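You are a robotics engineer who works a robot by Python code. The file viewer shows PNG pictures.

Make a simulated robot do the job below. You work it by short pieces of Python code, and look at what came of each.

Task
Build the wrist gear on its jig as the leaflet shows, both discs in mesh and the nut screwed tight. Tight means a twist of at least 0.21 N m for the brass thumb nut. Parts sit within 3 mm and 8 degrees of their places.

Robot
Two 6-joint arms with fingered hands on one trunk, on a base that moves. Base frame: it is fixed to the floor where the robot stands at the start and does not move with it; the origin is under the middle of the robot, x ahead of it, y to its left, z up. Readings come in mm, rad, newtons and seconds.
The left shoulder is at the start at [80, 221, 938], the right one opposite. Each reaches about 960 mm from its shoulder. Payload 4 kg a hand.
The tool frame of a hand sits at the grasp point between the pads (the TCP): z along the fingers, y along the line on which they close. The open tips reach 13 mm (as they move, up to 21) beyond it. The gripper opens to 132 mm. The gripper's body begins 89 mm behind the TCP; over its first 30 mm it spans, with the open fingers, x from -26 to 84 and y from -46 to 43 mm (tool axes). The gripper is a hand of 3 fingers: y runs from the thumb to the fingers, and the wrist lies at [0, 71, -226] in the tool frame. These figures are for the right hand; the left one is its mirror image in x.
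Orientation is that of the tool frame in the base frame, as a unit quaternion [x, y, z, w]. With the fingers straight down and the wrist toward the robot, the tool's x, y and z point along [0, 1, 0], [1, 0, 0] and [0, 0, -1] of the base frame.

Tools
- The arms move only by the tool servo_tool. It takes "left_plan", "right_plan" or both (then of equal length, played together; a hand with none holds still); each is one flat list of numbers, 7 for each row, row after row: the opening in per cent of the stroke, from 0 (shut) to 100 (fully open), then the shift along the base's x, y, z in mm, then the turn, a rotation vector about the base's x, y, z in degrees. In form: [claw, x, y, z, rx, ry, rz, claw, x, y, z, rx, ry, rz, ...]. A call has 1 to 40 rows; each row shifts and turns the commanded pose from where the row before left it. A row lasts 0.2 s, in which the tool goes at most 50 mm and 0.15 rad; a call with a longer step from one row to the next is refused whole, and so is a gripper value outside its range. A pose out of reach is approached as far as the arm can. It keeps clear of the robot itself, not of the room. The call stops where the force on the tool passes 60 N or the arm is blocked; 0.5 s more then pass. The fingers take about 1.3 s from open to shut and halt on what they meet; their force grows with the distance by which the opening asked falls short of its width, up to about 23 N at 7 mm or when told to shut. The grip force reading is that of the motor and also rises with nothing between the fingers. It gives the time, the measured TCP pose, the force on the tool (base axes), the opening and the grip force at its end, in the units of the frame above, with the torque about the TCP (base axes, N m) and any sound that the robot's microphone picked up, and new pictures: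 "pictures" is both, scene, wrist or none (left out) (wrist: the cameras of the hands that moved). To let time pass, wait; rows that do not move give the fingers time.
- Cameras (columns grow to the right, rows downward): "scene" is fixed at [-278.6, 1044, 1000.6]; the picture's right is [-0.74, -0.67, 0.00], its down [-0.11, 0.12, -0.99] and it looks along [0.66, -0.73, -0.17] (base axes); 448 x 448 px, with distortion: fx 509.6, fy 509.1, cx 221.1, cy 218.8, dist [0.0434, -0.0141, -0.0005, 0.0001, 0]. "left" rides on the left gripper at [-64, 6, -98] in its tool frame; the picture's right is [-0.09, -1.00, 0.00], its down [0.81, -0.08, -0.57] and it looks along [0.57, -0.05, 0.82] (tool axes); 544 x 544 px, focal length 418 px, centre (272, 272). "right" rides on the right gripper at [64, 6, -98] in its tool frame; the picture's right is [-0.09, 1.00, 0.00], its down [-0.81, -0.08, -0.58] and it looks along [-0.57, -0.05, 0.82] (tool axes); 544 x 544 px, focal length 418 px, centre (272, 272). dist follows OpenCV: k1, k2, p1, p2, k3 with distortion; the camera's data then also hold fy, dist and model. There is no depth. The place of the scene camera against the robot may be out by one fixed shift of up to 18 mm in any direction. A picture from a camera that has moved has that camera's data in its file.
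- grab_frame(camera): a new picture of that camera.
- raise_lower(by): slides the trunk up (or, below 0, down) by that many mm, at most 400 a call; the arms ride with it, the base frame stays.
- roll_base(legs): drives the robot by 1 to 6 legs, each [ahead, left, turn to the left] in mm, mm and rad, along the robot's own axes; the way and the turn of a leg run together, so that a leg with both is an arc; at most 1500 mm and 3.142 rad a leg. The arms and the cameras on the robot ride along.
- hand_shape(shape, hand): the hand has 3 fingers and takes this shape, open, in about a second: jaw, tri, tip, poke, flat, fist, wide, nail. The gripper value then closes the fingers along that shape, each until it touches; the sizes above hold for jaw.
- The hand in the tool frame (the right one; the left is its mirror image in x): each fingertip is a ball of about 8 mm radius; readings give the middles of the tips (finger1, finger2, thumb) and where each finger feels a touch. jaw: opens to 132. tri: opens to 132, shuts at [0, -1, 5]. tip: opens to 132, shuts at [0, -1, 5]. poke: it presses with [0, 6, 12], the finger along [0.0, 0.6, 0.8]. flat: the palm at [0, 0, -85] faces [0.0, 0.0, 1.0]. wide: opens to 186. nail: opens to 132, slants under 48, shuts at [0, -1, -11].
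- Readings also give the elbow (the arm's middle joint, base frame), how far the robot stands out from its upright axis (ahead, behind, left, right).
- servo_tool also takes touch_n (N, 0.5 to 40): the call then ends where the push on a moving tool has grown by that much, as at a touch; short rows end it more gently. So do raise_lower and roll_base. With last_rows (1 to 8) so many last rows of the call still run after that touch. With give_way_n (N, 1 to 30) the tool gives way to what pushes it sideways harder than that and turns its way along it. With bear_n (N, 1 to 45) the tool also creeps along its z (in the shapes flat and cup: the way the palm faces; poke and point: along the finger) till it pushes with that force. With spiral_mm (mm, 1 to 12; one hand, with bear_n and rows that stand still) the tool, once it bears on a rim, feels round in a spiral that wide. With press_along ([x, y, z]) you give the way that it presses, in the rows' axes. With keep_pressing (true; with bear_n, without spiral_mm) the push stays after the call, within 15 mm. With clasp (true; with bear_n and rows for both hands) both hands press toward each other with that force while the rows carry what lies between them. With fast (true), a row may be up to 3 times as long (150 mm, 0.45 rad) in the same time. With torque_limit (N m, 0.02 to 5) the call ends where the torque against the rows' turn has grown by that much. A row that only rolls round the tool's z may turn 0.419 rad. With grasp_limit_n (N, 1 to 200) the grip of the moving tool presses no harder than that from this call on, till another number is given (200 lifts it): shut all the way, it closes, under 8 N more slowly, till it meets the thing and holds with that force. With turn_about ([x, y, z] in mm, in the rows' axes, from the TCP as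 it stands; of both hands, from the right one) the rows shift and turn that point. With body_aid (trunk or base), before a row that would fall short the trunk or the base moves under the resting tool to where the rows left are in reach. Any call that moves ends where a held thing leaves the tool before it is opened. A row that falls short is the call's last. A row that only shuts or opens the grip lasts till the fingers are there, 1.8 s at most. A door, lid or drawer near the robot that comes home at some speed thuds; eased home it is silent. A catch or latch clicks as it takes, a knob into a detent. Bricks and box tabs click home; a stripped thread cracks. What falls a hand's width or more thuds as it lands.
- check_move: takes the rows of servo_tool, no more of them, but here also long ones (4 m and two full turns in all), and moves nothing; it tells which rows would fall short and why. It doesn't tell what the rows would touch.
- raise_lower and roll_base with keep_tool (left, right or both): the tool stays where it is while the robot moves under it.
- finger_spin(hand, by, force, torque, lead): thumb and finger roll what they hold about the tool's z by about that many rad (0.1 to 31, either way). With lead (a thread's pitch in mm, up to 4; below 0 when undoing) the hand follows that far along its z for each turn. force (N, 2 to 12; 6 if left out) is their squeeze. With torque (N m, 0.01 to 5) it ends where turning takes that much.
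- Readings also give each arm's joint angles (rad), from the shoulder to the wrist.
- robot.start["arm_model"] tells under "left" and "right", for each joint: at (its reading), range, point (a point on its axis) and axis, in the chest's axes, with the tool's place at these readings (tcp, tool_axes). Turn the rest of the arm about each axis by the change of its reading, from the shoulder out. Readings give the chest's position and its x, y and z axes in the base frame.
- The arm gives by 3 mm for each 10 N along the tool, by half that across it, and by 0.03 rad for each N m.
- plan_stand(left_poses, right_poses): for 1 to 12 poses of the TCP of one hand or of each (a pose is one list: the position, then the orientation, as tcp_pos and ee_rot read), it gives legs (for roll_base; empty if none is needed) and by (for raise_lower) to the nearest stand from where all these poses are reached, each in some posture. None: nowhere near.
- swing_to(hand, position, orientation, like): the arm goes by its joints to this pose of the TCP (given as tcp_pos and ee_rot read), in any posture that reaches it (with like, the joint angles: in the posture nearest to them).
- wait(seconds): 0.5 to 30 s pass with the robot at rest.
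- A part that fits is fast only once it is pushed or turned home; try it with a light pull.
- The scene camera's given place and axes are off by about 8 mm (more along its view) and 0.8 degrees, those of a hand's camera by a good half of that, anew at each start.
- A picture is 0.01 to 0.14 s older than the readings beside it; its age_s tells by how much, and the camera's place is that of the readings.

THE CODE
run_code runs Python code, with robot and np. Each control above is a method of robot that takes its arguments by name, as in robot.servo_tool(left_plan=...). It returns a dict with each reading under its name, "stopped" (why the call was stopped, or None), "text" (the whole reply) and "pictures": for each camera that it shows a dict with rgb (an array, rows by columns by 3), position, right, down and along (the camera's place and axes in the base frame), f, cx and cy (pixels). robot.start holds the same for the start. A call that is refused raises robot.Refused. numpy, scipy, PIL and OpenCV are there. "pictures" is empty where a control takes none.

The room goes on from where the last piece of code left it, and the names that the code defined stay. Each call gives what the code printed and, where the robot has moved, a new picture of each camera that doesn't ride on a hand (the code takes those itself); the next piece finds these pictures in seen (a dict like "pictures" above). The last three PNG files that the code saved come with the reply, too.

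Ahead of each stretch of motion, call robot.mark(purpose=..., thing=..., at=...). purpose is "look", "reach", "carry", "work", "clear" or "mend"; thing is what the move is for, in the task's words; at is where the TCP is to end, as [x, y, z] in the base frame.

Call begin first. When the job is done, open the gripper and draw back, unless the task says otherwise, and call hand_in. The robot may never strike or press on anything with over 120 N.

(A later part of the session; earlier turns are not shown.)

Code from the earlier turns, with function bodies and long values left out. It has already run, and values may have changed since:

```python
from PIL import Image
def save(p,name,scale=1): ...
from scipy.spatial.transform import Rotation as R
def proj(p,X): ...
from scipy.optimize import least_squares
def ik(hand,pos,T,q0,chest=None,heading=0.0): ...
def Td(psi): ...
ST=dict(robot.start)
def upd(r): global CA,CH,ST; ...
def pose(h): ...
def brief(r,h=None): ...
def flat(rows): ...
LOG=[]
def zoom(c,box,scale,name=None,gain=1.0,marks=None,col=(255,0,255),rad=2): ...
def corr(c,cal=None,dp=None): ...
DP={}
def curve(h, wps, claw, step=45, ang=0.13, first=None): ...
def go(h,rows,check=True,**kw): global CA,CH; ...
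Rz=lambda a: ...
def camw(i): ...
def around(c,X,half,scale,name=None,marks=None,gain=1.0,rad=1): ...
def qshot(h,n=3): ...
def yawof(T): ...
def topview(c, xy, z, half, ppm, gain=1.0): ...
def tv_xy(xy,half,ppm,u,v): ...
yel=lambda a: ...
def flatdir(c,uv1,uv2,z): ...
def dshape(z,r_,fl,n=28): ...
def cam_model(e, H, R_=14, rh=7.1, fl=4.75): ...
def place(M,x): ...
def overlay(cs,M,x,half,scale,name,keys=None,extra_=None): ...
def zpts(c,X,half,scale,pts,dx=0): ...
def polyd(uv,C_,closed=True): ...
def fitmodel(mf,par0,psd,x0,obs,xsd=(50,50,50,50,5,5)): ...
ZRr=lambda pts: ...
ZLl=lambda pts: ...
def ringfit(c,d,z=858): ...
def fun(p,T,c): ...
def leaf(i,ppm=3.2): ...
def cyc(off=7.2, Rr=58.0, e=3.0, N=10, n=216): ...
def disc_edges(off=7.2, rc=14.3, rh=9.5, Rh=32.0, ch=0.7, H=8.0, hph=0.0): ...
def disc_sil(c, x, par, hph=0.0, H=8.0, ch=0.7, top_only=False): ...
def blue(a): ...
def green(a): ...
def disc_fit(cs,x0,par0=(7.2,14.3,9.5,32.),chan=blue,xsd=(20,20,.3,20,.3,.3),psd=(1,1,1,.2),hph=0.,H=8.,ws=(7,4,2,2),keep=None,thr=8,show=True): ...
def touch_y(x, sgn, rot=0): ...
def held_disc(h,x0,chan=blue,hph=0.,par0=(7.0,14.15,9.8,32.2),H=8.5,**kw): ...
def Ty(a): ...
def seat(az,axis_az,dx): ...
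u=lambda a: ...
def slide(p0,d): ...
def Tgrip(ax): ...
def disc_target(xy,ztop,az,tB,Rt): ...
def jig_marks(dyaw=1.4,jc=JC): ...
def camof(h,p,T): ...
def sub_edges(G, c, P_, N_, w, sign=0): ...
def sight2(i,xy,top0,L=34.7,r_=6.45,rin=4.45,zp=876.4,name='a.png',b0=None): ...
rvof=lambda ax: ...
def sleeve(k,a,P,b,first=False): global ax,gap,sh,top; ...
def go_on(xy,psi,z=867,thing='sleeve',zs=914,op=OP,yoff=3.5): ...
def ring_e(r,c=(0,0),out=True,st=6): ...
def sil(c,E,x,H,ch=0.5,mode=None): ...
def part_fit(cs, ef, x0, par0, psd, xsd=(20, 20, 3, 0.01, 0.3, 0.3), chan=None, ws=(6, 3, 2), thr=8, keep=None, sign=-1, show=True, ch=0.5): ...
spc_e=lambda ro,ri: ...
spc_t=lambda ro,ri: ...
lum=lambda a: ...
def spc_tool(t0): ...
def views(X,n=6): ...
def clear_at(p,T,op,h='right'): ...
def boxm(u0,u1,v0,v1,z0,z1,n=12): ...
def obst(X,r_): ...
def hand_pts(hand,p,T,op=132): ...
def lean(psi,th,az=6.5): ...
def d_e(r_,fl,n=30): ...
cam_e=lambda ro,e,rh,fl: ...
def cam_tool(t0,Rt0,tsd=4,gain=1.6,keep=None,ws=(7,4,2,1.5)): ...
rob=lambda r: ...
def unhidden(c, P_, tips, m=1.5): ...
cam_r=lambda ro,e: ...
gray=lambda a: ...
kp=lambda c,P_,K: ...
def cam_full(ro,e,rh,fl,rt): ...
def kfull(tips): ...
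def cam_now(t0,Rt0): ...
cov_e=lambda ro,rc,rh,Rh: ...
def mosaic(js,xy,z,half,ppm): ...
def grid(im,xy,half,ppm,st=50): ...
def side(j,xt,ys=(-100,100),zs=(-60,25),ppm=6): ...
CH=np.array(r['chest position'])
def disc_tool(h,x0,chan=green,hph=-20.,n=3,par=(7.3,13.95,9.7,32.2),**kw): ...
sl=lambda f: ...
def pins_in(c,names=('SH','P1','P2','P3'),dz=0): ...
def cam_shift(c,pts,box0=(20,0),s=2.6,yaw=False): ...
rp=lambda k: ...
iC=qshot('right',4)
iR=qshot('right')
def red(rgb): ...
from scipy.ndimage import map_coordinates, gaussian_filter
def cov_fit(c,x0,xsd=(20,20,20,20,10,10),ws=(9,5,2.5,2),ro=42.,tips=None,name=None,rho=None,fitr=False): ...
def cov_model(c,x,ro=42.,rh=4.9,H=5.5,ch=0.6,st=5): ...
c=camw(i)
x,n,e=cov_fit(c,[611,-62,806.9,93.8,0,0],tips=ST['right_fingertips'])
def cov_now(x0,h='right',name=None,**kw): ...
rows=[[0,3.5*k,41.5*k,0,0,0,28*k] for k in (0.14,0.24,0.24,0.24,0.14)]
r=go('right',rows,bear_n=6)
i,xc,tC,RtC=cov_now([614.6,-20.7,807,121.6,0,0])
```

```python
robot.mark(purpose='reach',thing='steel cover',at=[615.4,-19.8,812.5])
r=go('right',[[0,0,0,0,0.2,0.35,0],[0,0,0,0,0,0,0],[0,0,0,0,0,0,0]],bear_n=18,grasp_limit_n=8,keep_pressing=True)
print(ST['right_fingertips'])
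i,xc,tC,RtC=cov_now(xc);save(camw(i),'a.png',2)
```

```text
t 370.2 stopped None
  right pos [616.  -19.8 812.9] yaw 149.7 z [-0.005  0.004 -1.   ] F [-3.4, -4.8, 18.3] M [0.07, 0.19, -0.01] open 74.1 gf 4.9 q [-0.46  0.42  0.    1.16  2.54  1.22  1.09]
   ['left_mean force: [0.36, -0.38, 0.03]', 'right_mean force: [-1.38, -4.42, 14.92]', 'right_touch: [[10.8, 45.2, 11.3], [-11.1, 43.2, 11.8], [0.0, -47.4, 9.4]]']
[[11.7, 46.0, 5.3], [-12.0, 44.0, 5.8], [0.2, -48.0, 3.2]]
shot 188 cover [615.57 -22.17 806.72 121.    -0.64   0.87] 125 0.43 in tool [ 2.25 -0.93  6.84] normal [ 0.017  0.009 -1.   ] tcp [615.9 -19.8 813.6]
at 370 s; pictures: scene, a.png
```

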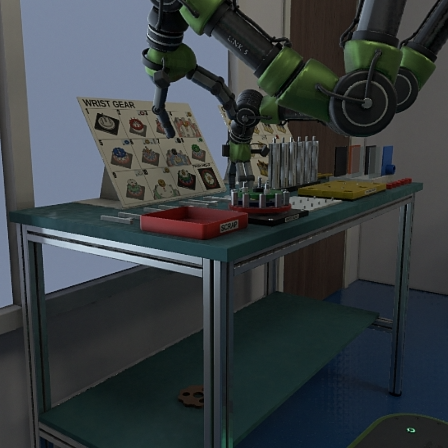

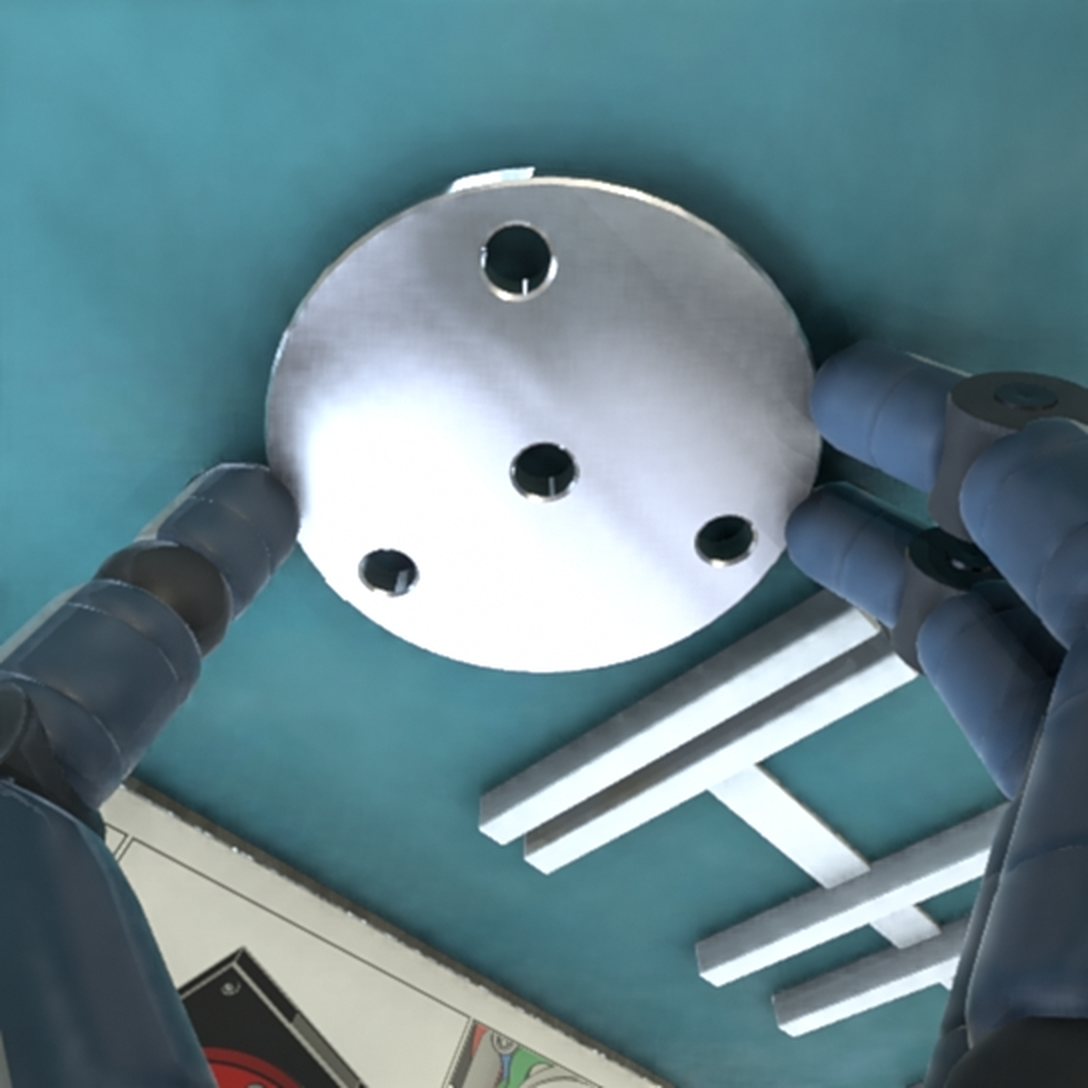

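```python
r=go('right',[[0,0,0,0,0,0,0]]*2,bear_n=18,grasp_limit_n=10,keep_pressing=True)
print(ST['right_fingertips'])
i,xc,tC,RtC=cov_now(xc)
```

```text
t 370.8 stopped None
  right pos [616.1 -19.8 812.9] yaw 149.7 z [-0.005  0.004 -1.   ] F [-1.8, -5.1, 18.2] M [0.07, 0.15, 0.01] open 74.1 gf 5.6 q [-0.46  0.42  0.    1.16  2.54  1.22  1.09]
   ['left_mean force: [0.27, 0.0, -0.21]', 'right_mean force: [-2.65, -4.75, 17.53]', 'right_touch: [[11.4, 44.8, 11.9], [-10.4, 42.2, 11.8], [-0.2, -47.5, 8.9]]']
[[11.7, 46.0, 5.3], [-12.0, 44.0, 5.8], [0.2, -48.0, 3.2]]
shot 189 cover [615.5  -22.17 806.81 121.07  -0.54   0.88] 125 0.37 in tool [ 2.28 -0.75  6.74] normal [ 0.017  0.008 -1.   ] tcp [616.  -19.9 813.6]
at 371 s; pictures: scene
```

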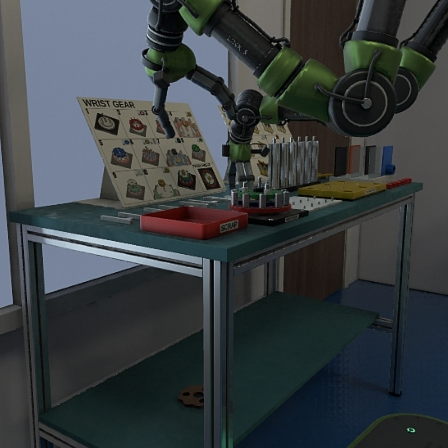

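```python
r=go('right',[[0,0,0,0,0,0,0]]*2,bear_n=18,grasp_limit_n=14,keep_pressing=True)
print(ST['right_fingertips'])
i,xc,tC,RtC=cov_now(xc)
```

```text
t 371.4 stopped None
  right pos [615.8 -19.7 812.8] yaw 149.7 z [-0.005  0.004 -1.   ] F [-1.0, -4.3, 18.7] M [0.06, 0.24, 0.02] open 73.8 gf 4.9 q [-0.46  0.42  0.    1.16  2.54  1.22  1.09]
   ['left_mean force: [-0.1, 0.29, 0.51]', 'right_mean force: [-1.11, -4.36, 17.52]', 'right_touch: [[11.5, 45.2, 10.9], [-11.1, 43.5, 11.9], [0.2, -46.9, 8.5]]']
[[11.9, 46.1, 3.9], [-11.9, 44.1, 3.8], [0.2, -48.8, 3.1]]
shot 190 cover [615.5  -22.2  806.85 121.1   -0.51   0.91] 125 0.31 in tool [ 2.28 -1.07  6.61] normal [ 0.016  0.007 -1.   ] tcp [615.8 -19.7 813.5]
at 371 s; pictures: scene
```

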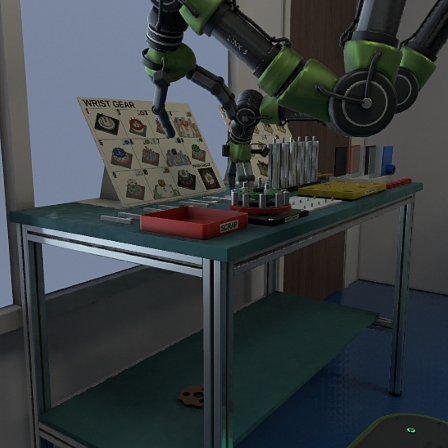

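```python
r=go('right',[[0,0,0,0,0,0,0]]*3,bear_n=9,grasp_limit_n=10,keep_pressing=True)
print(ST['right_fingertips'])
i,xc,tC,RtC=cov_now(xc)
print([l for l in r['text'].split('\n') if 'right' in l and 'joint' not in l])
```

```text
t 372.2 stopped None
  right pos [615.9 -19.4 813. ] yaw 149.8 z [-0.005  0.004 -1.   ] F [0.1, -1.4, 9.4] M [0.09, 0.1, -0.03] open 73.9 gf 5.0 q [-0.46  0.42  0.    1.17  2.54  1.22  1.09]
   ['left_mean force: [0.28, -0.28, -0.22]', 'right_mean force: [-0.95, -4.05, 12.99]', 'right_touch: [[11.8, 41.8, 9.4], [-11.2, 41.6, 11.1], [0.1, -42.9, 7.3]]']
[[11.5, 46.4, 4.7], [-12.8, 44.4, 4.5], [0.5, -47.9, 2.5]]
shot 191 cover [615.56 -21.92 806.87 121.24  -0.51   0.93] 124 0.36 in tool [ 2.34 -1.05  6.75] normal [ 0.017  0.007 -1.   ] tcp [615.9 -19.4 813.6]
['right_tcp_pos: [615.9, -19.4, 813.0]', 'right_ee_rot: [-0.499, 0.867, 0.003, -0.001]', 'right_contact_force: [0.1, -1.4, 9.4]', 'right_mean force: [-0.95, -4.05, 12.99]', 'right_still pressing with: 9', 'right_ft_torque: [0.09, 0.1, -0.03]', 'right_opening: 73.9', 'right_grasp_force: 5.0', 'right_shape: tri', 'right_fingertips: [[11.5, 46.4, 4.7], [-12.8, 44.4, 4.5], [0.5, -47.9, 2.5]]', 'right_touch: [[11.8, 41.8, 9.4], [-11.2, 41.6, 11.1], [0.1, -42.9, 7.3]]', 'right_elbow: [249.9, -136.6, 1075.0]']
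at 372 s; pictures: scene
```

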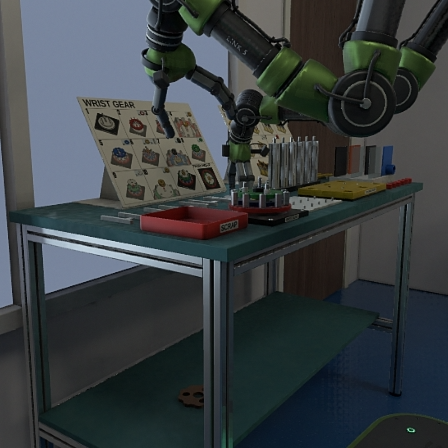

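```python
def rolled(C,psi,phi,zt=813.0):
    # hand pose with the cover (flat centre C) tipped up by phi about its thumb-side bottom edge
    piv=np.r_[np.array(C)-42*u(psi),801.4];Rm=R.from_rotvec(np.radians(phi)*np.r_[u(psi-90),0]).as_matrix()
    return piv+Rm@(np.r_[C,zt]-piv),Rm@Td(psi)
q0=ST['right_joint angles']
for C,psi,phi in (((627,-30),125,0),((639,-32),100,0),((639,-32),100,15),((635,5),100,15),((631.5,41),100,15),((631.5,41),100,0)):
    P,T=rolled(C,psi,phi);q,e=ik('right',P,T,q0,CH);q0=q
    print(C,psi,phi,P.round(1),T[:,1].round(2),q.round(2),round(e,2),clear_at(P,T,78))
for P,psi in (((631.5,41,860),105),((520,100,910),145),((405.5,160,900),185)):
    q,e=ik('right',np.array(P,float),Td(psi),q0,CH);print(P,psi,q.round(2),round(e,2));q0=q
```

```text
(627, -30) 125 0 [627. -30. 813.] [-0.57  0.82  0.  ] [-0.46  0.54  0.    0.96  2.44  1.42  1.5 ] 0.0 {'leaf': (66, 5), 'chip': (218, 8), 'rack': (65, 5)}
(639, -32) 100 0 [639. -32. 813.] [-0.17  0.98  0.  ] [-0.44  0.73  0.    0.62  2.47  1.57  1.91] 0.0 {'leaf': (73, 1), 'chip': (214, 5), 'rack': (49, 5)}
(639, -32) 100 15 [639.8 -36.4 823.5] [-0.17  0.95  0.26] [-0.33  0.63  0.    0.86  2.71  1.57  1.75] 0.0 {'leaf': (78, 1), 'chip': (200, 8), 'rack': (42, 8)}
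(635, 5) 100 15 [635.8   0.6 823.5] [-0.17  0.95  0.26] [-0.4   0.68  0.    0.79  2.72  1.57  1.82] 0.0 {'leaf': (77, 1), 'chip': (234, 8), 'rack': (72, 8)}
(631.5, 41) 100 15 [632.3  36.6 823.5] [-0.17  0.95  0.26] [-0.45  0.74  0.    0.68  2.72  1.54  1.89] 0.0 {'leaf': (77, 1), 'chip': (267, 8), 'rack': (104, 8)}
(631.5, 41) 100 0 [631.5  41.  813. ] [-0.17  0.98  0.  ] [-0.55  0.95  0.    0.21  2.5   1.46  2.12] 6.26 {'leaf': (72, 1), 'chip': (281, 8), 'rack': (118, 5)}
(631.5, 41, 860) 105 [-0.55  0.79  0.    0.66  2.48  1.66  1.87] 0.0
(520, 100, 910) 145 [-0.76  0.42  0.    1.44  2.46  1.66  1.23] 0.0
(405.5, 160, 900) 185 [-0.97  0.22  0.    1.7   2.62  1.45  0.82] 0.0
at 372 s; pictures: none, as the robot has not moved
```

```python
q0=ST['right_joint angles']
for C,psi,phi in (((620,-31),128,0),((622,-34),106,0),((622,-34),106,15),((615,2),106,15),((608,39.5),106,15),((608,39.5),106,0)):
    P,T=rolled(C,psi,phi);q,e=ik('right',P,T,q0,CH);q0=q
    print(C,psi,phi,P.round(1),T[:,1].round(2),q.round(2),round(e,2),clear_at(P,T,78))
P0,T0=pose('right')
rows1=curve('right',[(np.r_[619.5,-28.5,P0[2]],Rz(-20)@T0),(np.r_[622,-32,P0[2]],Rz(-44)@T0)],0,step=12,ang=0.135)
print(np.round(rows1,1));print(robot.check_move(right_plan=flat(rows1))['text'][:200])
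```

```text
(620, -31) 128 0 [620. -31. 813.] [-0.62  0.79  0.  ] [-0.46  0.5   0.    1.02  2.45  1.41  1.44] 0.0 {'leaf': (70, 5), 'chip': (221, 8), 'rack': (64, 5)}
(622, -34) 106 0 [622. -34. 813.] [-0.28  0.96  0.  ] [-0.45  0.61  0.    0.84  2.46  1.59  1.78] 0.0 {'leaf': (90, 5), 'chip': (219, 5), 'rack': (46, 5)}
(622, -34) 106 15 [623.2 -38.3 823.5] [-0.27  0.93  0.26] [-0.34  0.57  0.    0.98  2.71  1.58  1.64] 0.0 {'leaf': (88, 5), 'chip': (205, 8), 'rack': (37, 8)}
(615, 2) 106 15 [616.2  -2.3 823.5] [-0.27  0.93  0.26] [-0.4   0.59  0.    0.94  2.71  1.59  1.7 ] 0.0 {'leaf': (91, 5), 'chip': (238, 8), 'rack': (69, 8)}
(608, 39.5) 106 15 [609.2  35.2 823.5] [-0.27  0.93  0.26] [-0.47  0.63  0.    0.87  2.71  1.59  1.77] 0.0 {'leaf': (93, 5), 'chip': (274, 8), 'rack': (103, 8)}
(608, 39.5) 106 0 [608.   39.5 813. ] [-0.28  0.96  0.  ] [-0.57  0.74  0.    0.62  2.48  1.59  1.93] 0.0 {'leaf': (95, 5), 'chip': (288, 8), 'rack': (117, 8)}
[[ 0.   1.5 -4.2  0.   0.  -0.  -7.4]
 [ 0.   1.3 -3.3  0.   0.   0.  -7.3]
 [ 0.   1.1 -2.1  0.  -0.   0.  -7.4]
 [ 0.   0.9 -1.5  0.  -0.  -0.  -7.3]
 [ 0.   0.8 -1.1  0.   0.  -0.  -7.4]
 [ 0.   0.6 -0.4  0.   0.   0.  -7.3]]
every row is in reach
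right fingertips at the last pose, as now bent (base frame): [[597.0, 8.0, 805.0], [620.0, 13.0, 805.0], [634.0, -79.0, 806.0]]
at 372 s; pictures: scene
```

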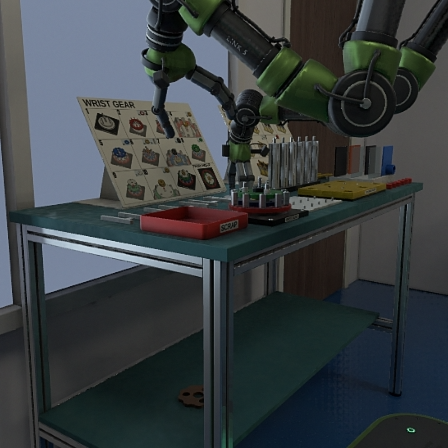

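```python
robot.mark(purpose='carry',thing='steel cover',at=[622,-32,813])
r=go('right',rows1,bear_n=8,keep_pressing=True)
print(ST['right_fingertips'])
i,xc,tC,RtC=cov_now([623,-34,806.8,77,0,0]);save(camw(i),'a.png',2)
```

```text
t 374.2 stopped None
  right pos [622.  -30.4 814.3] yaw 106.4 z [ 0.001  0.01  -1.   ] F [-0.6, 0.4, 8.3] M [0.06, 0.02, 0.17] open 74.3 gf 5.4 q [-0.46  0.59  0.    0.88  2.46  1.6   1.77]
   ['right_touch: [[11.4, 41.9, 8.0], [-10.3, 43.0, 11.1], [0.7, -44.6, 7.8]]']
[[11.5, 46.4, 4.7], [-12.6, 44.8, 4.8], [0.5, -47.9, 2.5]]
Traceback (most recent call last):
  File "code200", line 4, in <module>
    i,xc,tC,RtC=cov_now([623,-34,806.8,77,0,0]);save(camw(i),'a.png',2)
                ~~~~~~~^^^^^^^^^^^^^^^^^^^^^^^^
  File "code193", line 2, in cov_now
    i=qshot(h);c=camw(i);x,n,e=cov_fit(c,x0,tips=ST[h+'_fingertips'] if h=='right' else None,name=name,**kw)
                 ~~~~^^^
  File "code59", line 5, in camw
    c=LOG[i];h=c['hand'];tc=toolcam(h);pv,Tv=vispose(i)
                                             ~~~~~~~^^^
  File "code52", line 11, in vispose
    c=C(i);tc=toolcam(c['hand']);M=np.array([c['right'],c['down'],c['along']]).T;Mt=np.array([tc['right'],tc['down'],tc['along']]).T
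TypeError: 'tuple' object is not callable
at 374 s; pictures: scene
```

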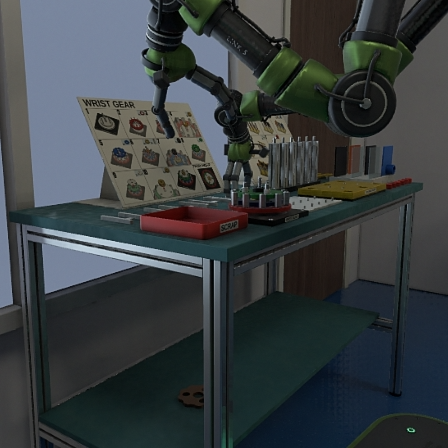

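```python
import linecache
def C(i): return corr(LOG[i],None,DP.get(i if i>=0 else len(LOG)+i))
i,xc,tC,RtC=cov_now([623,-34,806.8,77,0,0]);save(camw(i),'a.png',2)
print([n for n in ('P','T','G','K','N','R','X','s','e','n','f','x') if callable(globals().get(n))])
```

```text
shot 193 cover [619.35 -32.42 807.18  79.41  -0.48   0.52] 124 0.39 in tool [ 2.52 -0.46  6.6 ] normal [ 0.006  0.003 -1.   ] tcp [621.6 -31.3 813.8]
['R', 'f']
at 374 s; pictures: a.png
```

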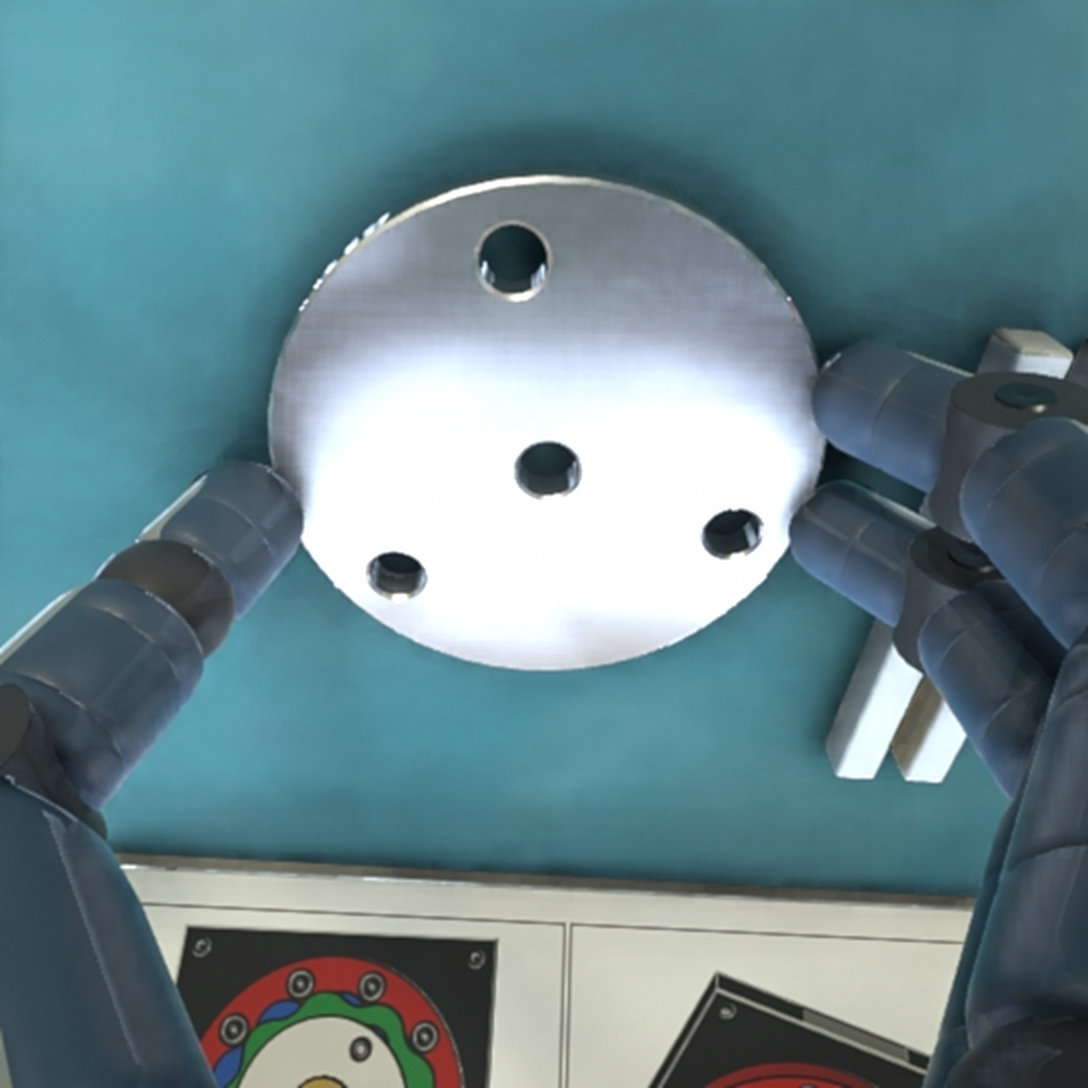

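```python
nn=np.r_[u(96.1),0];ax=np.r_[u(6.1),0]
p0=camw(i)['p'];cc=np.r_[xc[:2],801.4]
piv=cc-42*nn
robot.mark(purpose='carry',thing='steel cover',at=[612,41,821])
rowsA=[[0,0,0,0,*(8*ax)]]*2
Rm=R.from_rotvec(np.radians(16)*ax).as_matrix()
ab2=Rm@(cc-10*nn-p0)      # point of the underside that comes to lie on the rail's edge, from the TCP after tipping
adv=nn@(np.array([586,27,0])-piv)-31.0
D=adv*nn-2*ax
rowsB=[[0,*(D*0.46),0,0,0],[0,*(D*0.42),0,0,0],[0,*(D*0.12),*(-3*ax)],[0,0,0,0,*(-7*ax)],[0,0,0,0,*(-6*ax)]]
print(adv,D.round(1),(piv-p0).round(1),ab2.round(1))
r=upd(robot.servo_tool(right_plan=flat(rowsA),bear_n=5,keep_pressing=True,turn_about=[float(v) for v in piv-p0]))
tch=r.get('right_touch');okk=r['stopped'] is None and r['right_opening']>71 and tch is not None and all(t is not None and len(t)==3 for t in tch) and len(tch)==3
txtA=r['text']
if okk:
    r=upd(robot.servo_tool(right_plan=flat(rowsB),bear_n=4,keep_pressing=True,turn_about=[float(v) for v in ab2]))
print([l for l in txtA.split('\n') if ('right' in l or 'heard' in l or 'stop' in l) and 'joint' not in l]);print(okk)
print([l for l in r['text'].split('\n') if ('right' in l or 'heard' in l or 'stop' in l) and 'joint' not in l]);brief(r,'right')
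i=qshot('right');save(camw(i),'a.png',2)
```

```text
73.62727202947329 [-9.8 73.   0. ] [  2.2 -42.8 -12.4] [ -1.6  -7.2 -14.9]
['right_tcp_pos: [625.6, -36.8, 822.0]', 'right_ee_rot: [-0.137, 0.987, 0.088, 0.006]', 'right_contact_force: [-0.1, -0.7, 0.6]', 'right_ft_torque: [-0.04, 0.0, -0.01]', 'right_opening: 50.7', 'right_grasp_force: 4.7', 'right_shape: tri', 'right_fingertips: [[11.7, 32.3, 5.2], [-11.1, 31.9, 5.4], [0.2, -34.8, 3.9]]', 'right_touch: [-, -, [0.3, -29.8, 9.9]]', 'right_elbow: [286.7, -139.9, 1097.2]', 'stopped in row 2 (right hand): the held thing left the tool; the commanded pose is now the measured one']
False
['right_tcp_pos: [625.6, -36.8, 822.0]', 'right_ee_rot: [-0.137, 0.987, 0.088, 0.006]', 'right_contact_force: [-0.1, -0.7, 0.6]', 'right_ft_torque: [-0.04, 0.0, -0.01]', 'right_opening: 50.7', 'right_grasp_force: 4.7', 'right_shape: tri', 'right_fingertips: [[11.7, 32.3, 5.2], [-11.1, 31.9, 5.4], [0.2, -34.8, 3.9]]', 'right_touch: [-, -, [0.3, -29.8, 9.9]]', 'right_elbow: [286.7, -139.9, 1097.2]', 'stopped in row 2 (right hand): the held thing left the tool; the commanded pose is now the measured one']
t 375.3 stopped stopped in row 2 (right hand): the held thing left the tool; the commanded pose is now the measured one
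  right pos [625.6 -36.8 822. ] yaw 106.0 z [-0.012  0.175 -0.984] F [-0.1, -0.7, 0.6] M [-0.04, 0.0, -0.01] open 50.7 gf 4.7 q [-0.38  0.53  0.    1.03  2.62  1.58  1.69]
at 378 s; pictures: scene, a.png
```

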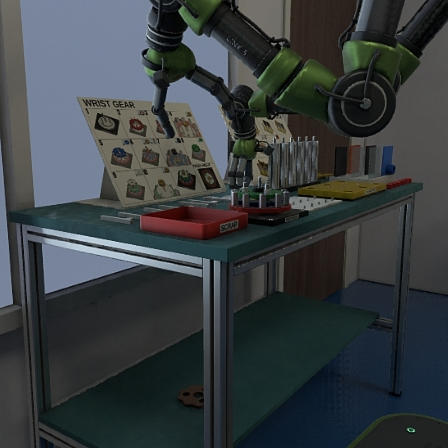

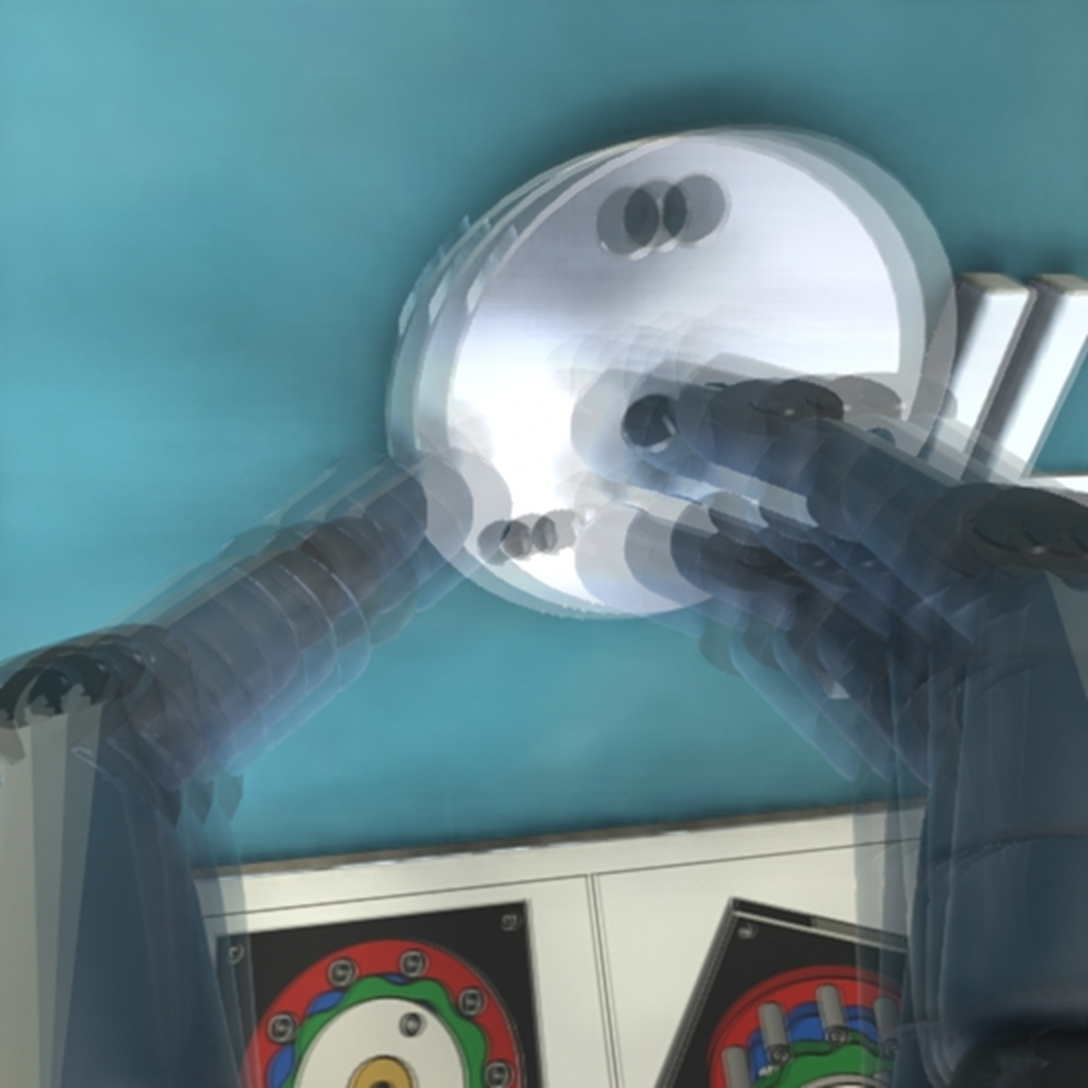

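```python
r=robot.grab_frame(camera='right');print(r['text'][:1500])
i=qshot('right');c=camw(i);save(c,'a.png',2)
im=topview(c,(620,10),807.0,80,6);im=grid(im,(620,10),80,6,20);Image.fromarray(np.array(im)).save('b.png')
```

```text
taken
at 382 s; pictures: a.png, b.png
```

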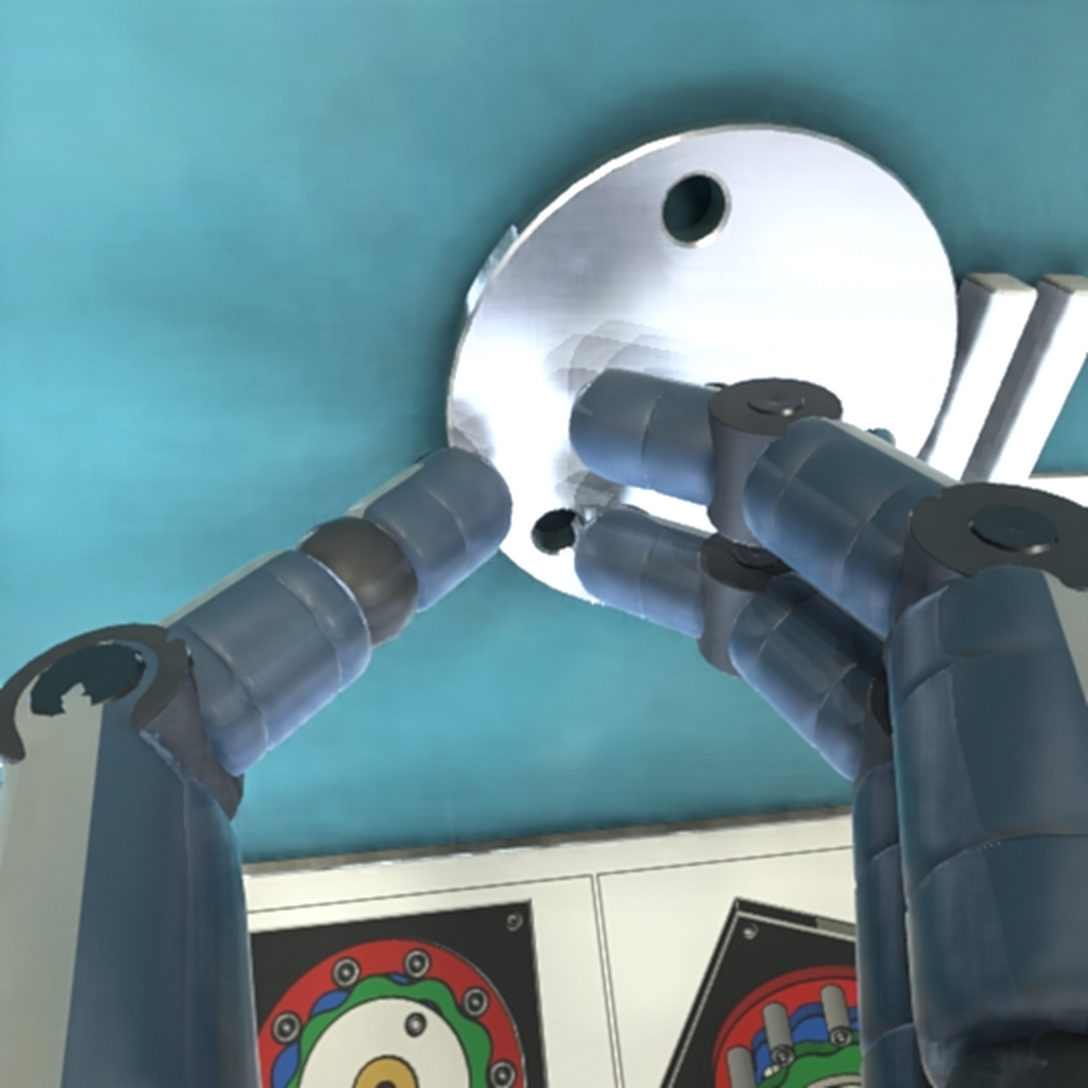

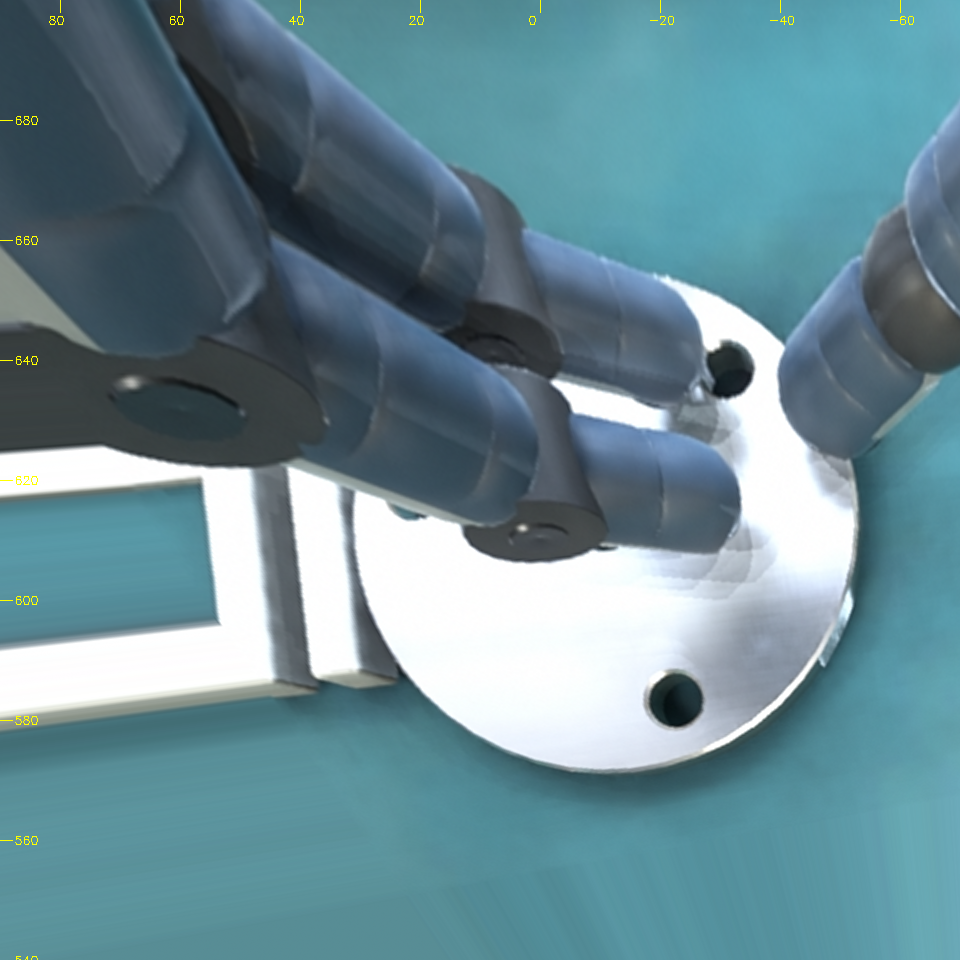

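```python
print(CH)
for dz in (-60,0,60,120,180):
    q0=[-0.36,-0.23,0,2.12,-0.58,-1.49,-2.2];out=[]
    for psi in (220,235,245,255,262,270):
        q,e=ik('left',np.array([405.5,160,897.]),Td(psi),q0,CH+[0,0,dz]);q0=q;out.append((psi,round(e,1),q[[0,1,3,4,5,6]].round(2).tolist()))
    print(dz);[print('   ',o) for o in out]
c=camw(i);x,n,e=cov_fit(c,[613.5,-11,807,81,0,0],xsd=(20,20,.3,20,.3,.3),name='a.png');print(x.round(2),n,e)
```

```text
[   2.1    1.  1401.8]
-60
    (220, np.float64(0.0), [-0.37, -0.14, 2.29, -0.61, -1.74, -2.31])
    (235, np.float64(0.0), [-0.4, -0.09, 2.25, -0.72, -1.89, -2.11])
    (245, np.float64(0.0), [-0.4, -0.06, 2.22, -0.78, -1.99, -2.0])
    (255, np.float64(15.3), [-0.39, -0.07, 2.21, -0.79, -2.01, -1.87])
    (262, np.float64(28.8), [-0.37, -0.09, 2.21, -0.79, -2.01, -1.77])
    (270, np.float64(44.2), [-0.35, -0.11, 2.21, -0.77, -2.01, -1.66])
0
    (220, np.float64(0.0), [-0.37, -0.2, 2.17, -0.6, -1.58, -2.19])
    (235, np.float64(0.0), [-0.4, -0.16, 2.12, -0.69, -1.74, -1.99])
    (245, np.float64(0.0), [-0.4, -0.12, 2.09, -0.73, -1.85, -1.86])
    (255, np.float64(0.0), [-0.4, -0.09, 2.06, -0.76, -1.96, -1.74])
    (262, np.float64(4.8), [-0.39, -0.08, 2.04, -0.76, -2.01, -1.65])
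    (270, np.float64(20.3), [-0.37, -0.1, 2.05, -0.74, -2.01, -1.54])
60
    (220, np.float64(0.0), [-0.37, -0.24, 2.02, -0.61, -1.43, -2.09])
    (235, np.float64(0.0), [-0.4, -0.19, 1.98, -0.68, -1.6, -1.87])
    (245, np.float64(0.0), [-0.4, -0.16, 1.94, -0.71, -1.72, -1.74])
    (255, np.float64(0.0), [-0.4, -0.12, 1.91, -0.72, -1.83, -1.61])
    (262, np.float64(0.0), [-0.39, -0.1, 1.89, -0.72, -1.9, -1.52])
    (270, np.float64(0.0), [-0.38, -0.08, 1.87, -0.71, -1.99, -1.42])
120
    (220, np.float64(0.0), [-0.37, -0.24, 1.84, -0.63, -1.29, -1.99])
    (235, np.float64(0.0), [-0.4, -0.19, 1.8, -0.68, -1.47, -1.76])
    (245, np.float64(0.0), [-0.4, -0.16, 1.77, -0.7, -1.58, -1.63])
    (255, np.float64(0.0), [-0.4, -0.13, 1.74, -0.7, -1.69, -1.49])
    (262, np.float64(0.0), [-0.39, -0.11, 1.72, -0.69, -1.77, -1.4])
    (270, np.float64(0.0), [-0.38, -0.08, 1.7, -0.67, -1.85, -1.3])
180
    (220, np.float64(0.0), [-0.37, -0.21, 1.64, -0.67, -1.15, -1.88])
    (235, np.float64(0.0), [-0.4, -0.17, 1.6, -0.7, -1.33, -1.65])
    (245, np.float64(0.0), [-0.4, -0.14, 1.57, -0.7, -1.45, -1.51])
    (255, np.float64(0.0), [-0.4, -0.1, 1.54, -0.69, -1.56, -1.38])
    (262, np.float64(0.0), [-0.39, -0.08, 1.52, -0.67, -1.63, -1.29])
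    (270, np.float64(0.0), [-0.38, -0.06, 1.49, -0.65, -1.71, -1.19])
[613.23 -10.82 806.96  81.38  -0.65   0.53   4.6   42.  ] 84 0.3765442260535987
at 382 s; pictures: a.png
```

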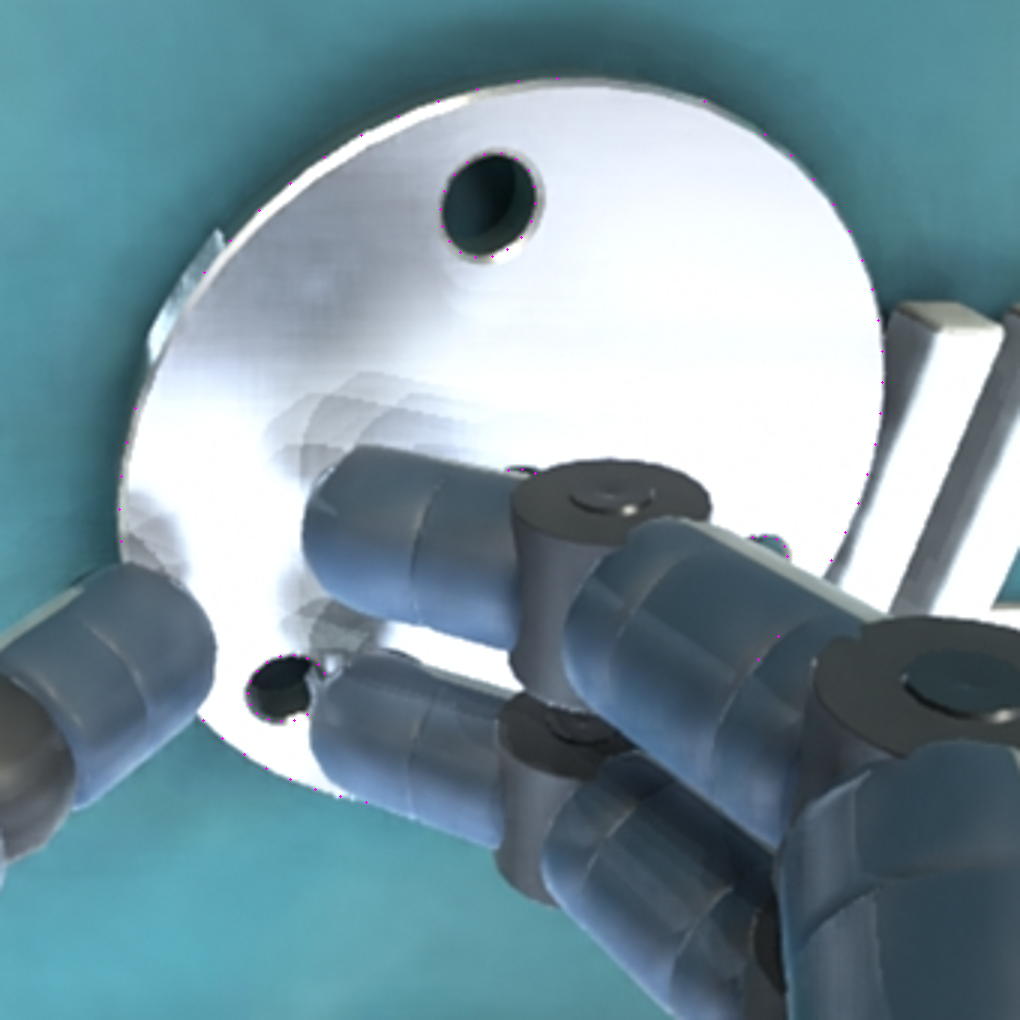

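```python
xc=x[:6].copy()
CC=np.r_[xc[:2],801.4]
def Rax(a,az=6.1): return R.from_rotvec(np.radians(a)*np.r_[u(az),0]).as_matrix()
def thumb_at(phi):
    if phi==0: return CC+nn*(42-90.5)+[0,0,8.2]
    f_=np.radians(phi);return CC+nn*(42-91.3*np.cos(f_)+0.2)+[0,0,5.7+91.3*np.sin(f_)]
def right_pose(phi,beta,psi,op,az=None):
    T=Rax(beta,psi-90 if az is None else az)@Td(psi);return thumb_at(phi)-T@np.array([0,-(op/2+9),3.8]),T
def left_pose(phi,psi):
    Rm=Rax(-phi);piv=CC+42*nn+[0,0,5.2];return piv+Rm@(CC+[0,0,5.2]-piv),Rm@Td(psi)
def hh(PR,TR,opr,PL,TL,opl):
    A,ra=hand_pts('right',PR,TR,opr);B,rb=hand_pts('left',PL,TL,opl)
    Dm=np.linalg.norm(A[:,None]-B[None],axis=2)-ra[:,None]-rb[None];k=np.unravel_index(Dm.argmin(),Dm.shape);return round(Dm.min()),tuple(int(v) for v in k)
qr=ST['right_joint angles'];ql=[-0.36,0.3,0,1.3,-0.58,-1.3,-2.2]
for psl in (176,180,186):
  for phi in (15,18):
    PL,TL=left_pose(phi,psl);q,e=ik('left',PL,TL,ql,CH);print('L',psl,phi,PL.round(1),q.round(2),round(e,1),clear_at(PL,TL,100,'left'))
PL,TL=left_pose(17,180)
for psi in (106,116,126):
  for op in (8,14):
    for phi,beta in ((0,18),(4,26),(17,32),(17,38)):
        PR,TR=right_pose(phi,beta,psi,op);q,e=ik('right',PR,TR,qr,CH)
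        print(psi,op,phi,beta,PR.round(1),q.round(2),round(e,1),clear_at(PR,TR,op)['rack'],hh(PR,TR,op,PL,TL,100))
```

```text
L 176 15 [613.1  -9.4 817.5] [-0.35  0.29  0.    1.33 -0.01 -0.84 -2.76] 0.0 {'leaf': (42, 5), 'chip': (277, 5), 'rack': (120, 14)}
L 176 18 [613.   -8.8 819.6] [-0.33  0.27  0.    1.35  0.06 -0.82 -2.79] 0.0 {'leaf': (43, 5), 'chip': (278, 2), 'rack': (128, 14)}
L 180 15 [613.1  -9.4 817.5] [-0.36  0.29  0.    1.33 -0.07 -0.86 -2.66] 0.0 {'leaf': (41, 5), 'chip': (281, 2), 'rack': (119, 14)}
L 180 18 [613.   -8.8 819.6] [-0.34  0.28  0.    1.35 -0.01 -0.84 -2.68] 0.0 {'leaf': (42, 5), 'chip': (282, 2), 'rack': (125, 0)}
L 186 15 [613.1  -9.4 817.5] [-0.38  0.3   0.    1.32 -0.16 -0.9  -2.52] 0.0 {'leaf': (39, 5), 'chip': (287, 2), 'rack': (118, 14)}
L 186 18 [613.   -8.8 819.6] [-0.35  0.28  0.    1.34 -0.09 -0.88 -2.54] 0.0 {'leaf': (40, 5), 'chip': (288, 2), 'rack': (119, 0)}
106 8 0 18 [615.3 -48.3 817.2] [-0.31  0.53  0.    1.03  2.76  1.57  1.6 ] 0.0 (25, 12) (12, (15, 14))
106 8 4 26 [615.7 -49.8 822.6] [-0.26  0.52  0.    1.04  2.86  1.56  1.55] 7.2 (9, 12) (23, (7, 12))
106 8 17 32 [615.5 -47.  843.9] [-0.27  0.52  0.    1.11  2.86  1.63  1.54] 28.0 (2, 12) (11, (7, 12))
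106 8 17 38 [615.8 -48.1 844.8] [-0.26  0.52  0.    1.11  2.86  1.63  1.54] 48.9 (-8, 12) (17, (7, 12))
106 14 0 18 [614.5 -45.5 818.2] [-0.31  0.53  0.    1.03  2.76  1.57  1.61] 0.0 (27, 12) (10, (15, 14))
106 14 4 26 [614.9 -47.2 823.9] [-0.27  0.52  0.    1.05  2.86  1.57  1.56] 7.1 (11, 12) (19, (7, 12))
106 14 17 32 [614.8 -44.6 845.5] [-0.27  0.52  0.    1.12  2.86  1.63  1.54] 28.0 (4, 12) (6, (7, 12))
106 14 17 38 [615.2 -45.8 846.6] [-0.27  0.52  0.    1.12  2.86  1.64  1.54] 48.9 (-6, 12) (12, (7, 12))
116 8 0 18 [613.5 -49.  817.2] [-0.31  0.52  0.    1.04  2.76  1.5   1.44] 0.0 (27, 12) (12, (15, 14))
116 8 4 26 [614.  -50.4 822.6] [-0.26  0.54  0.    1.02  2.86  1.51  1.39] 7.9 (13, 12) (23, (7, 12))
116 8 17 32 [614.1 -47.6 843.9] [-0.27  0.55  0.    1.06  2.86  1.59  1.38] 28.6 (8, 12) (10, (7, 12))
116 8 17 38 [614.6 -48.6 844.8] [-0.27  0.57  0.    1.03  2.86  1.6   1.38] 49.1 (1, 12) (15, (7, 12))
116 14 0 18 [612.2 -46.4 818.2] [-0.31  0.52  0.    1.04  2.76  1.51  1.44] 0.0 (29, 12) (10, (15, 14))
116 14 4 26 [612.8 -48.  823.9] [-0.27  0.54  0.    1.02  2.86  1.52  1.39] 7.9 (15, 12) (18, (7, 12))
116 14 17 32 [613.  -45.3 845.5] [-0.27  0.55  0.    1.07  2.86  1.59  1.38] 28.5 (10, 12) (5, (7, 12))
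116 14 17 38 [613.5 -46.4 846.6] [-0.27  0.56  0.    1.04  2.86  1.6   1.38] 49.1 (3, 12) (10, (7, 12))
126 8 0 18 [611.8 -50.  817.2] [-0.31  0.52  0.    1.04  2.78  1.44  1.27] 0.0 (25, 13) (12, (15, 14))
126 8 4 26 [612.5 -51.3 822.6] [-0.27  0.56  0.    0.99  2.86  1.46  1.23] 10.0 (10, 13) (23, (7, 12))
126 8 17 32 [612.7 -48.4 843.9] [-0.28  0.58  0.    1.01  2.86  1.54  1.22] 29.8 (3, 13) (10, (7, 12))
126 8 17 38 [613.4 -49.3 844.8] [-0.27  0.61  0.    0.95  2.86  1.55  1.22] 49.5 (-7, 13) (14, (7, 12))
126 14 0 18 [610.1 -47.7 818.2] [-0.31  0.51  0.    1.05  2.78  1.45  1.28] 0.0 (28, 13) (10, (15, 14))
126 14 4 26 [610.9 -49.1 823.9] [-0.27  0.55  0.    1.    2.86  1.47  1.23] 10.0 (13, 13) (19, (7, 12))
126 14 17 32 [611.2 -46.3 845.5] [-0.28  0.58  0.    1.02  2.86  1.55  1.22] 29.8 (5, 13) (6, (7, 12))
126 14 17 38 [612.  -47.4 846.6] [-0.28  0.61  0.    0.97  2.86  1.56  1.22] 49.5 (-5, 13) (10, (7, 12))
at 382 s; pictures: none, as the robot has not moved
```

```python
L=[(j,cj['hand'],np.round(cj['tcp'],0).tolist(),round(yawof(cj['T']))) for j,cj in enumerate(LOG) if 'tcp' in cj and cj['tcp'][2]<812]
print(L)
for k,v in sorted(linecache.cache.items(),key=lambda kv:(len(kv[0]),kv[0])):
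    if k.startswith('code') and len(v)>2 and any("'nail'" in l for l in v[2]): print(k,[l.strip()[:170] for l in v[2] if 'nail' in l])
```

```text
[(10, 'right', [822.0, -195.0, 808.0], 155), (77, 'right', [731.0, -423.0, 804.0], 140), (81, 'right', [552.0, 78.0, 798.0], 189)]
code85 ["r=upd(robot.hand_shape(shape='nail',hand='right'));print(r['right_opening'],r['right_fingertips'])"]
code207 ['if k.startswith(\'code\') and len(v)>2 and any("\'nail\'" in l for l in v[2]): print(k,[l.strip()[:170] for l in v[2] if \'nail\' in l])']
at 382 s; pictures: none, as the robot has not moved
```

```python
for j in range(74,84):
    cj=LOG[j];print(j,cj.get('hand'),np.round(cj.get('tcp',[0,0,0]),1))
a=zoom(LOG[77],(110,130,430,330),3.3);b=zoom(LOG[81],(110,130,430,330),3.3)
Image.fromarray(np.vstack([a,b])).save('a.png')
a=zoom(LOG[76],(110,130,430,330),3.3);b=zoom(LOG[78],(110,130,430,330),3.3)
Image.fromarray(np.vstack([a,b])).save('b.png')
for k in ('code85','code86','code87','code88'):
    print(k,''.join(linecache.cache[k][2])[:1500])
```

```text
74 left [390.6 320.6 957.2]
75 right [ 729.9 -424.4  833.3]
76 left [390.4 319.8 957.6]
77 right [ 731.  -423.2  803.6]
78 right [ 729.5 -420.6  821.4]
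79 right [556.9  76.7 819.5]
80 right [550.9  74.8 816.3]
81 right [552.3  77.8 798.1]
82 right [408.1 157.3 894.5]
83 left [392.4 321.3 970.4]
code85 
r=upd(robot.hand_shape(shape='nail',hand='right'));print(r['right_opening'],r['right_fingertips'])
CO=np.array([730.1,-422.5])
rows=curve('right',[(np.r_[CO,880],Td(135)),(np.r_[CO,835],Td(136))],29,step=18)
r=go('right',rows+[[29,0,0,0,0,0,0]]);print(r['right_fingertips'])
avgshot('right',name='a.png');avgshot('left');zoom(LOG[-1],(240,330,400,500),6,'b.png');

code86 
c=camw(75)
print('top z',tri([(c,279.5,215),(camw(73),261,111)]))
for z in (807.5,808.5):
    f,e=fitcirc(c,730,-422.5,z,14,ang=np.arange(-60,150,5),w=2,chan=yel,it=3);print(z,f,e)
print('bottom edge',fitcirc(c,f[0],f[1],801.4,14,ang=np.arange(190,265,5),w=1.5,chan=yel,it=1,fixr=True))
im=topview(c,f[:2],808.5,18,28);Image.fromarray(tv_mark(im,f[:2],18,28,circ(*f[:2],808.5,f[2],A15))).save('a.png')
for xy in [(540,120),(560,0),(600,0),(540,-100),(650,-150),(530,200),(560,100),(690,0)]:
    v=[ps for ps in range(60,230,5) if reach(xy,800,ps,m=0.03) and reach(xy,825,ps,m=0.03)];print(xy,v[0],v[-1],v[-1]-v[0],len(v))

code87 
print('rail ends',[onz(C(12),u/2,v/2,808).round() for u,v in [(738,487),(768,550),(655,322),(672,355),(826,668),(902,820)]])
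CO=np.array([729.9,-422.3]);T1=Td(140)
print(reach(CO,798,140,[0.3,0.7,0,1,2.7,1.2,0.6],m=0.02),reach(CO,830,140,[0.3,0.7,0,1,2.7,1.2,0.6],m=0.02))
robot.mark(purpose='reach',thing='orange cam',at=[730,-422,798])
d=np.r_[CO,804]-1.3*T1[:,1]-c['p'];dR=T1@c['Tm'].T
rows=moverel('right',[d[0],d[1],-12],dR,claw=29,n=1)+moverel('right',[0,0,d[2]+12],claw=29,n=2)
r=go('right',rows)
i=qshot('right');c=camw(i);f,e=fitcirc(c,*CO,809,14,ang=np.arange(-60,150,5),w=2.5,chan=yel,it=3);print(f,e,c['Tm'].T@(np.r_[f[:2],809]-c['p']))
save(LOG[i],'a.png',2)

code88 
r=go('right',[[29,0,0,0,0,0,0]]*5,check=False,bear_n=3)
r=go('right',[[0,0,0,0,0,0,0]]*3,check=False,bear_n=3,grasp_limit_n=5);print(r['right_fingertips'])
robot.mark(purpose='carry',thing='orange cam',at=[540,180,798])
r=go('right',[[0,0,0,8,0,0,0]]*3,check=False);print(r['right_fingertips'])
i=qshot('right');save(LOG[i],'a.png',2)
at 382 s; pictures: a.png, b.png
```

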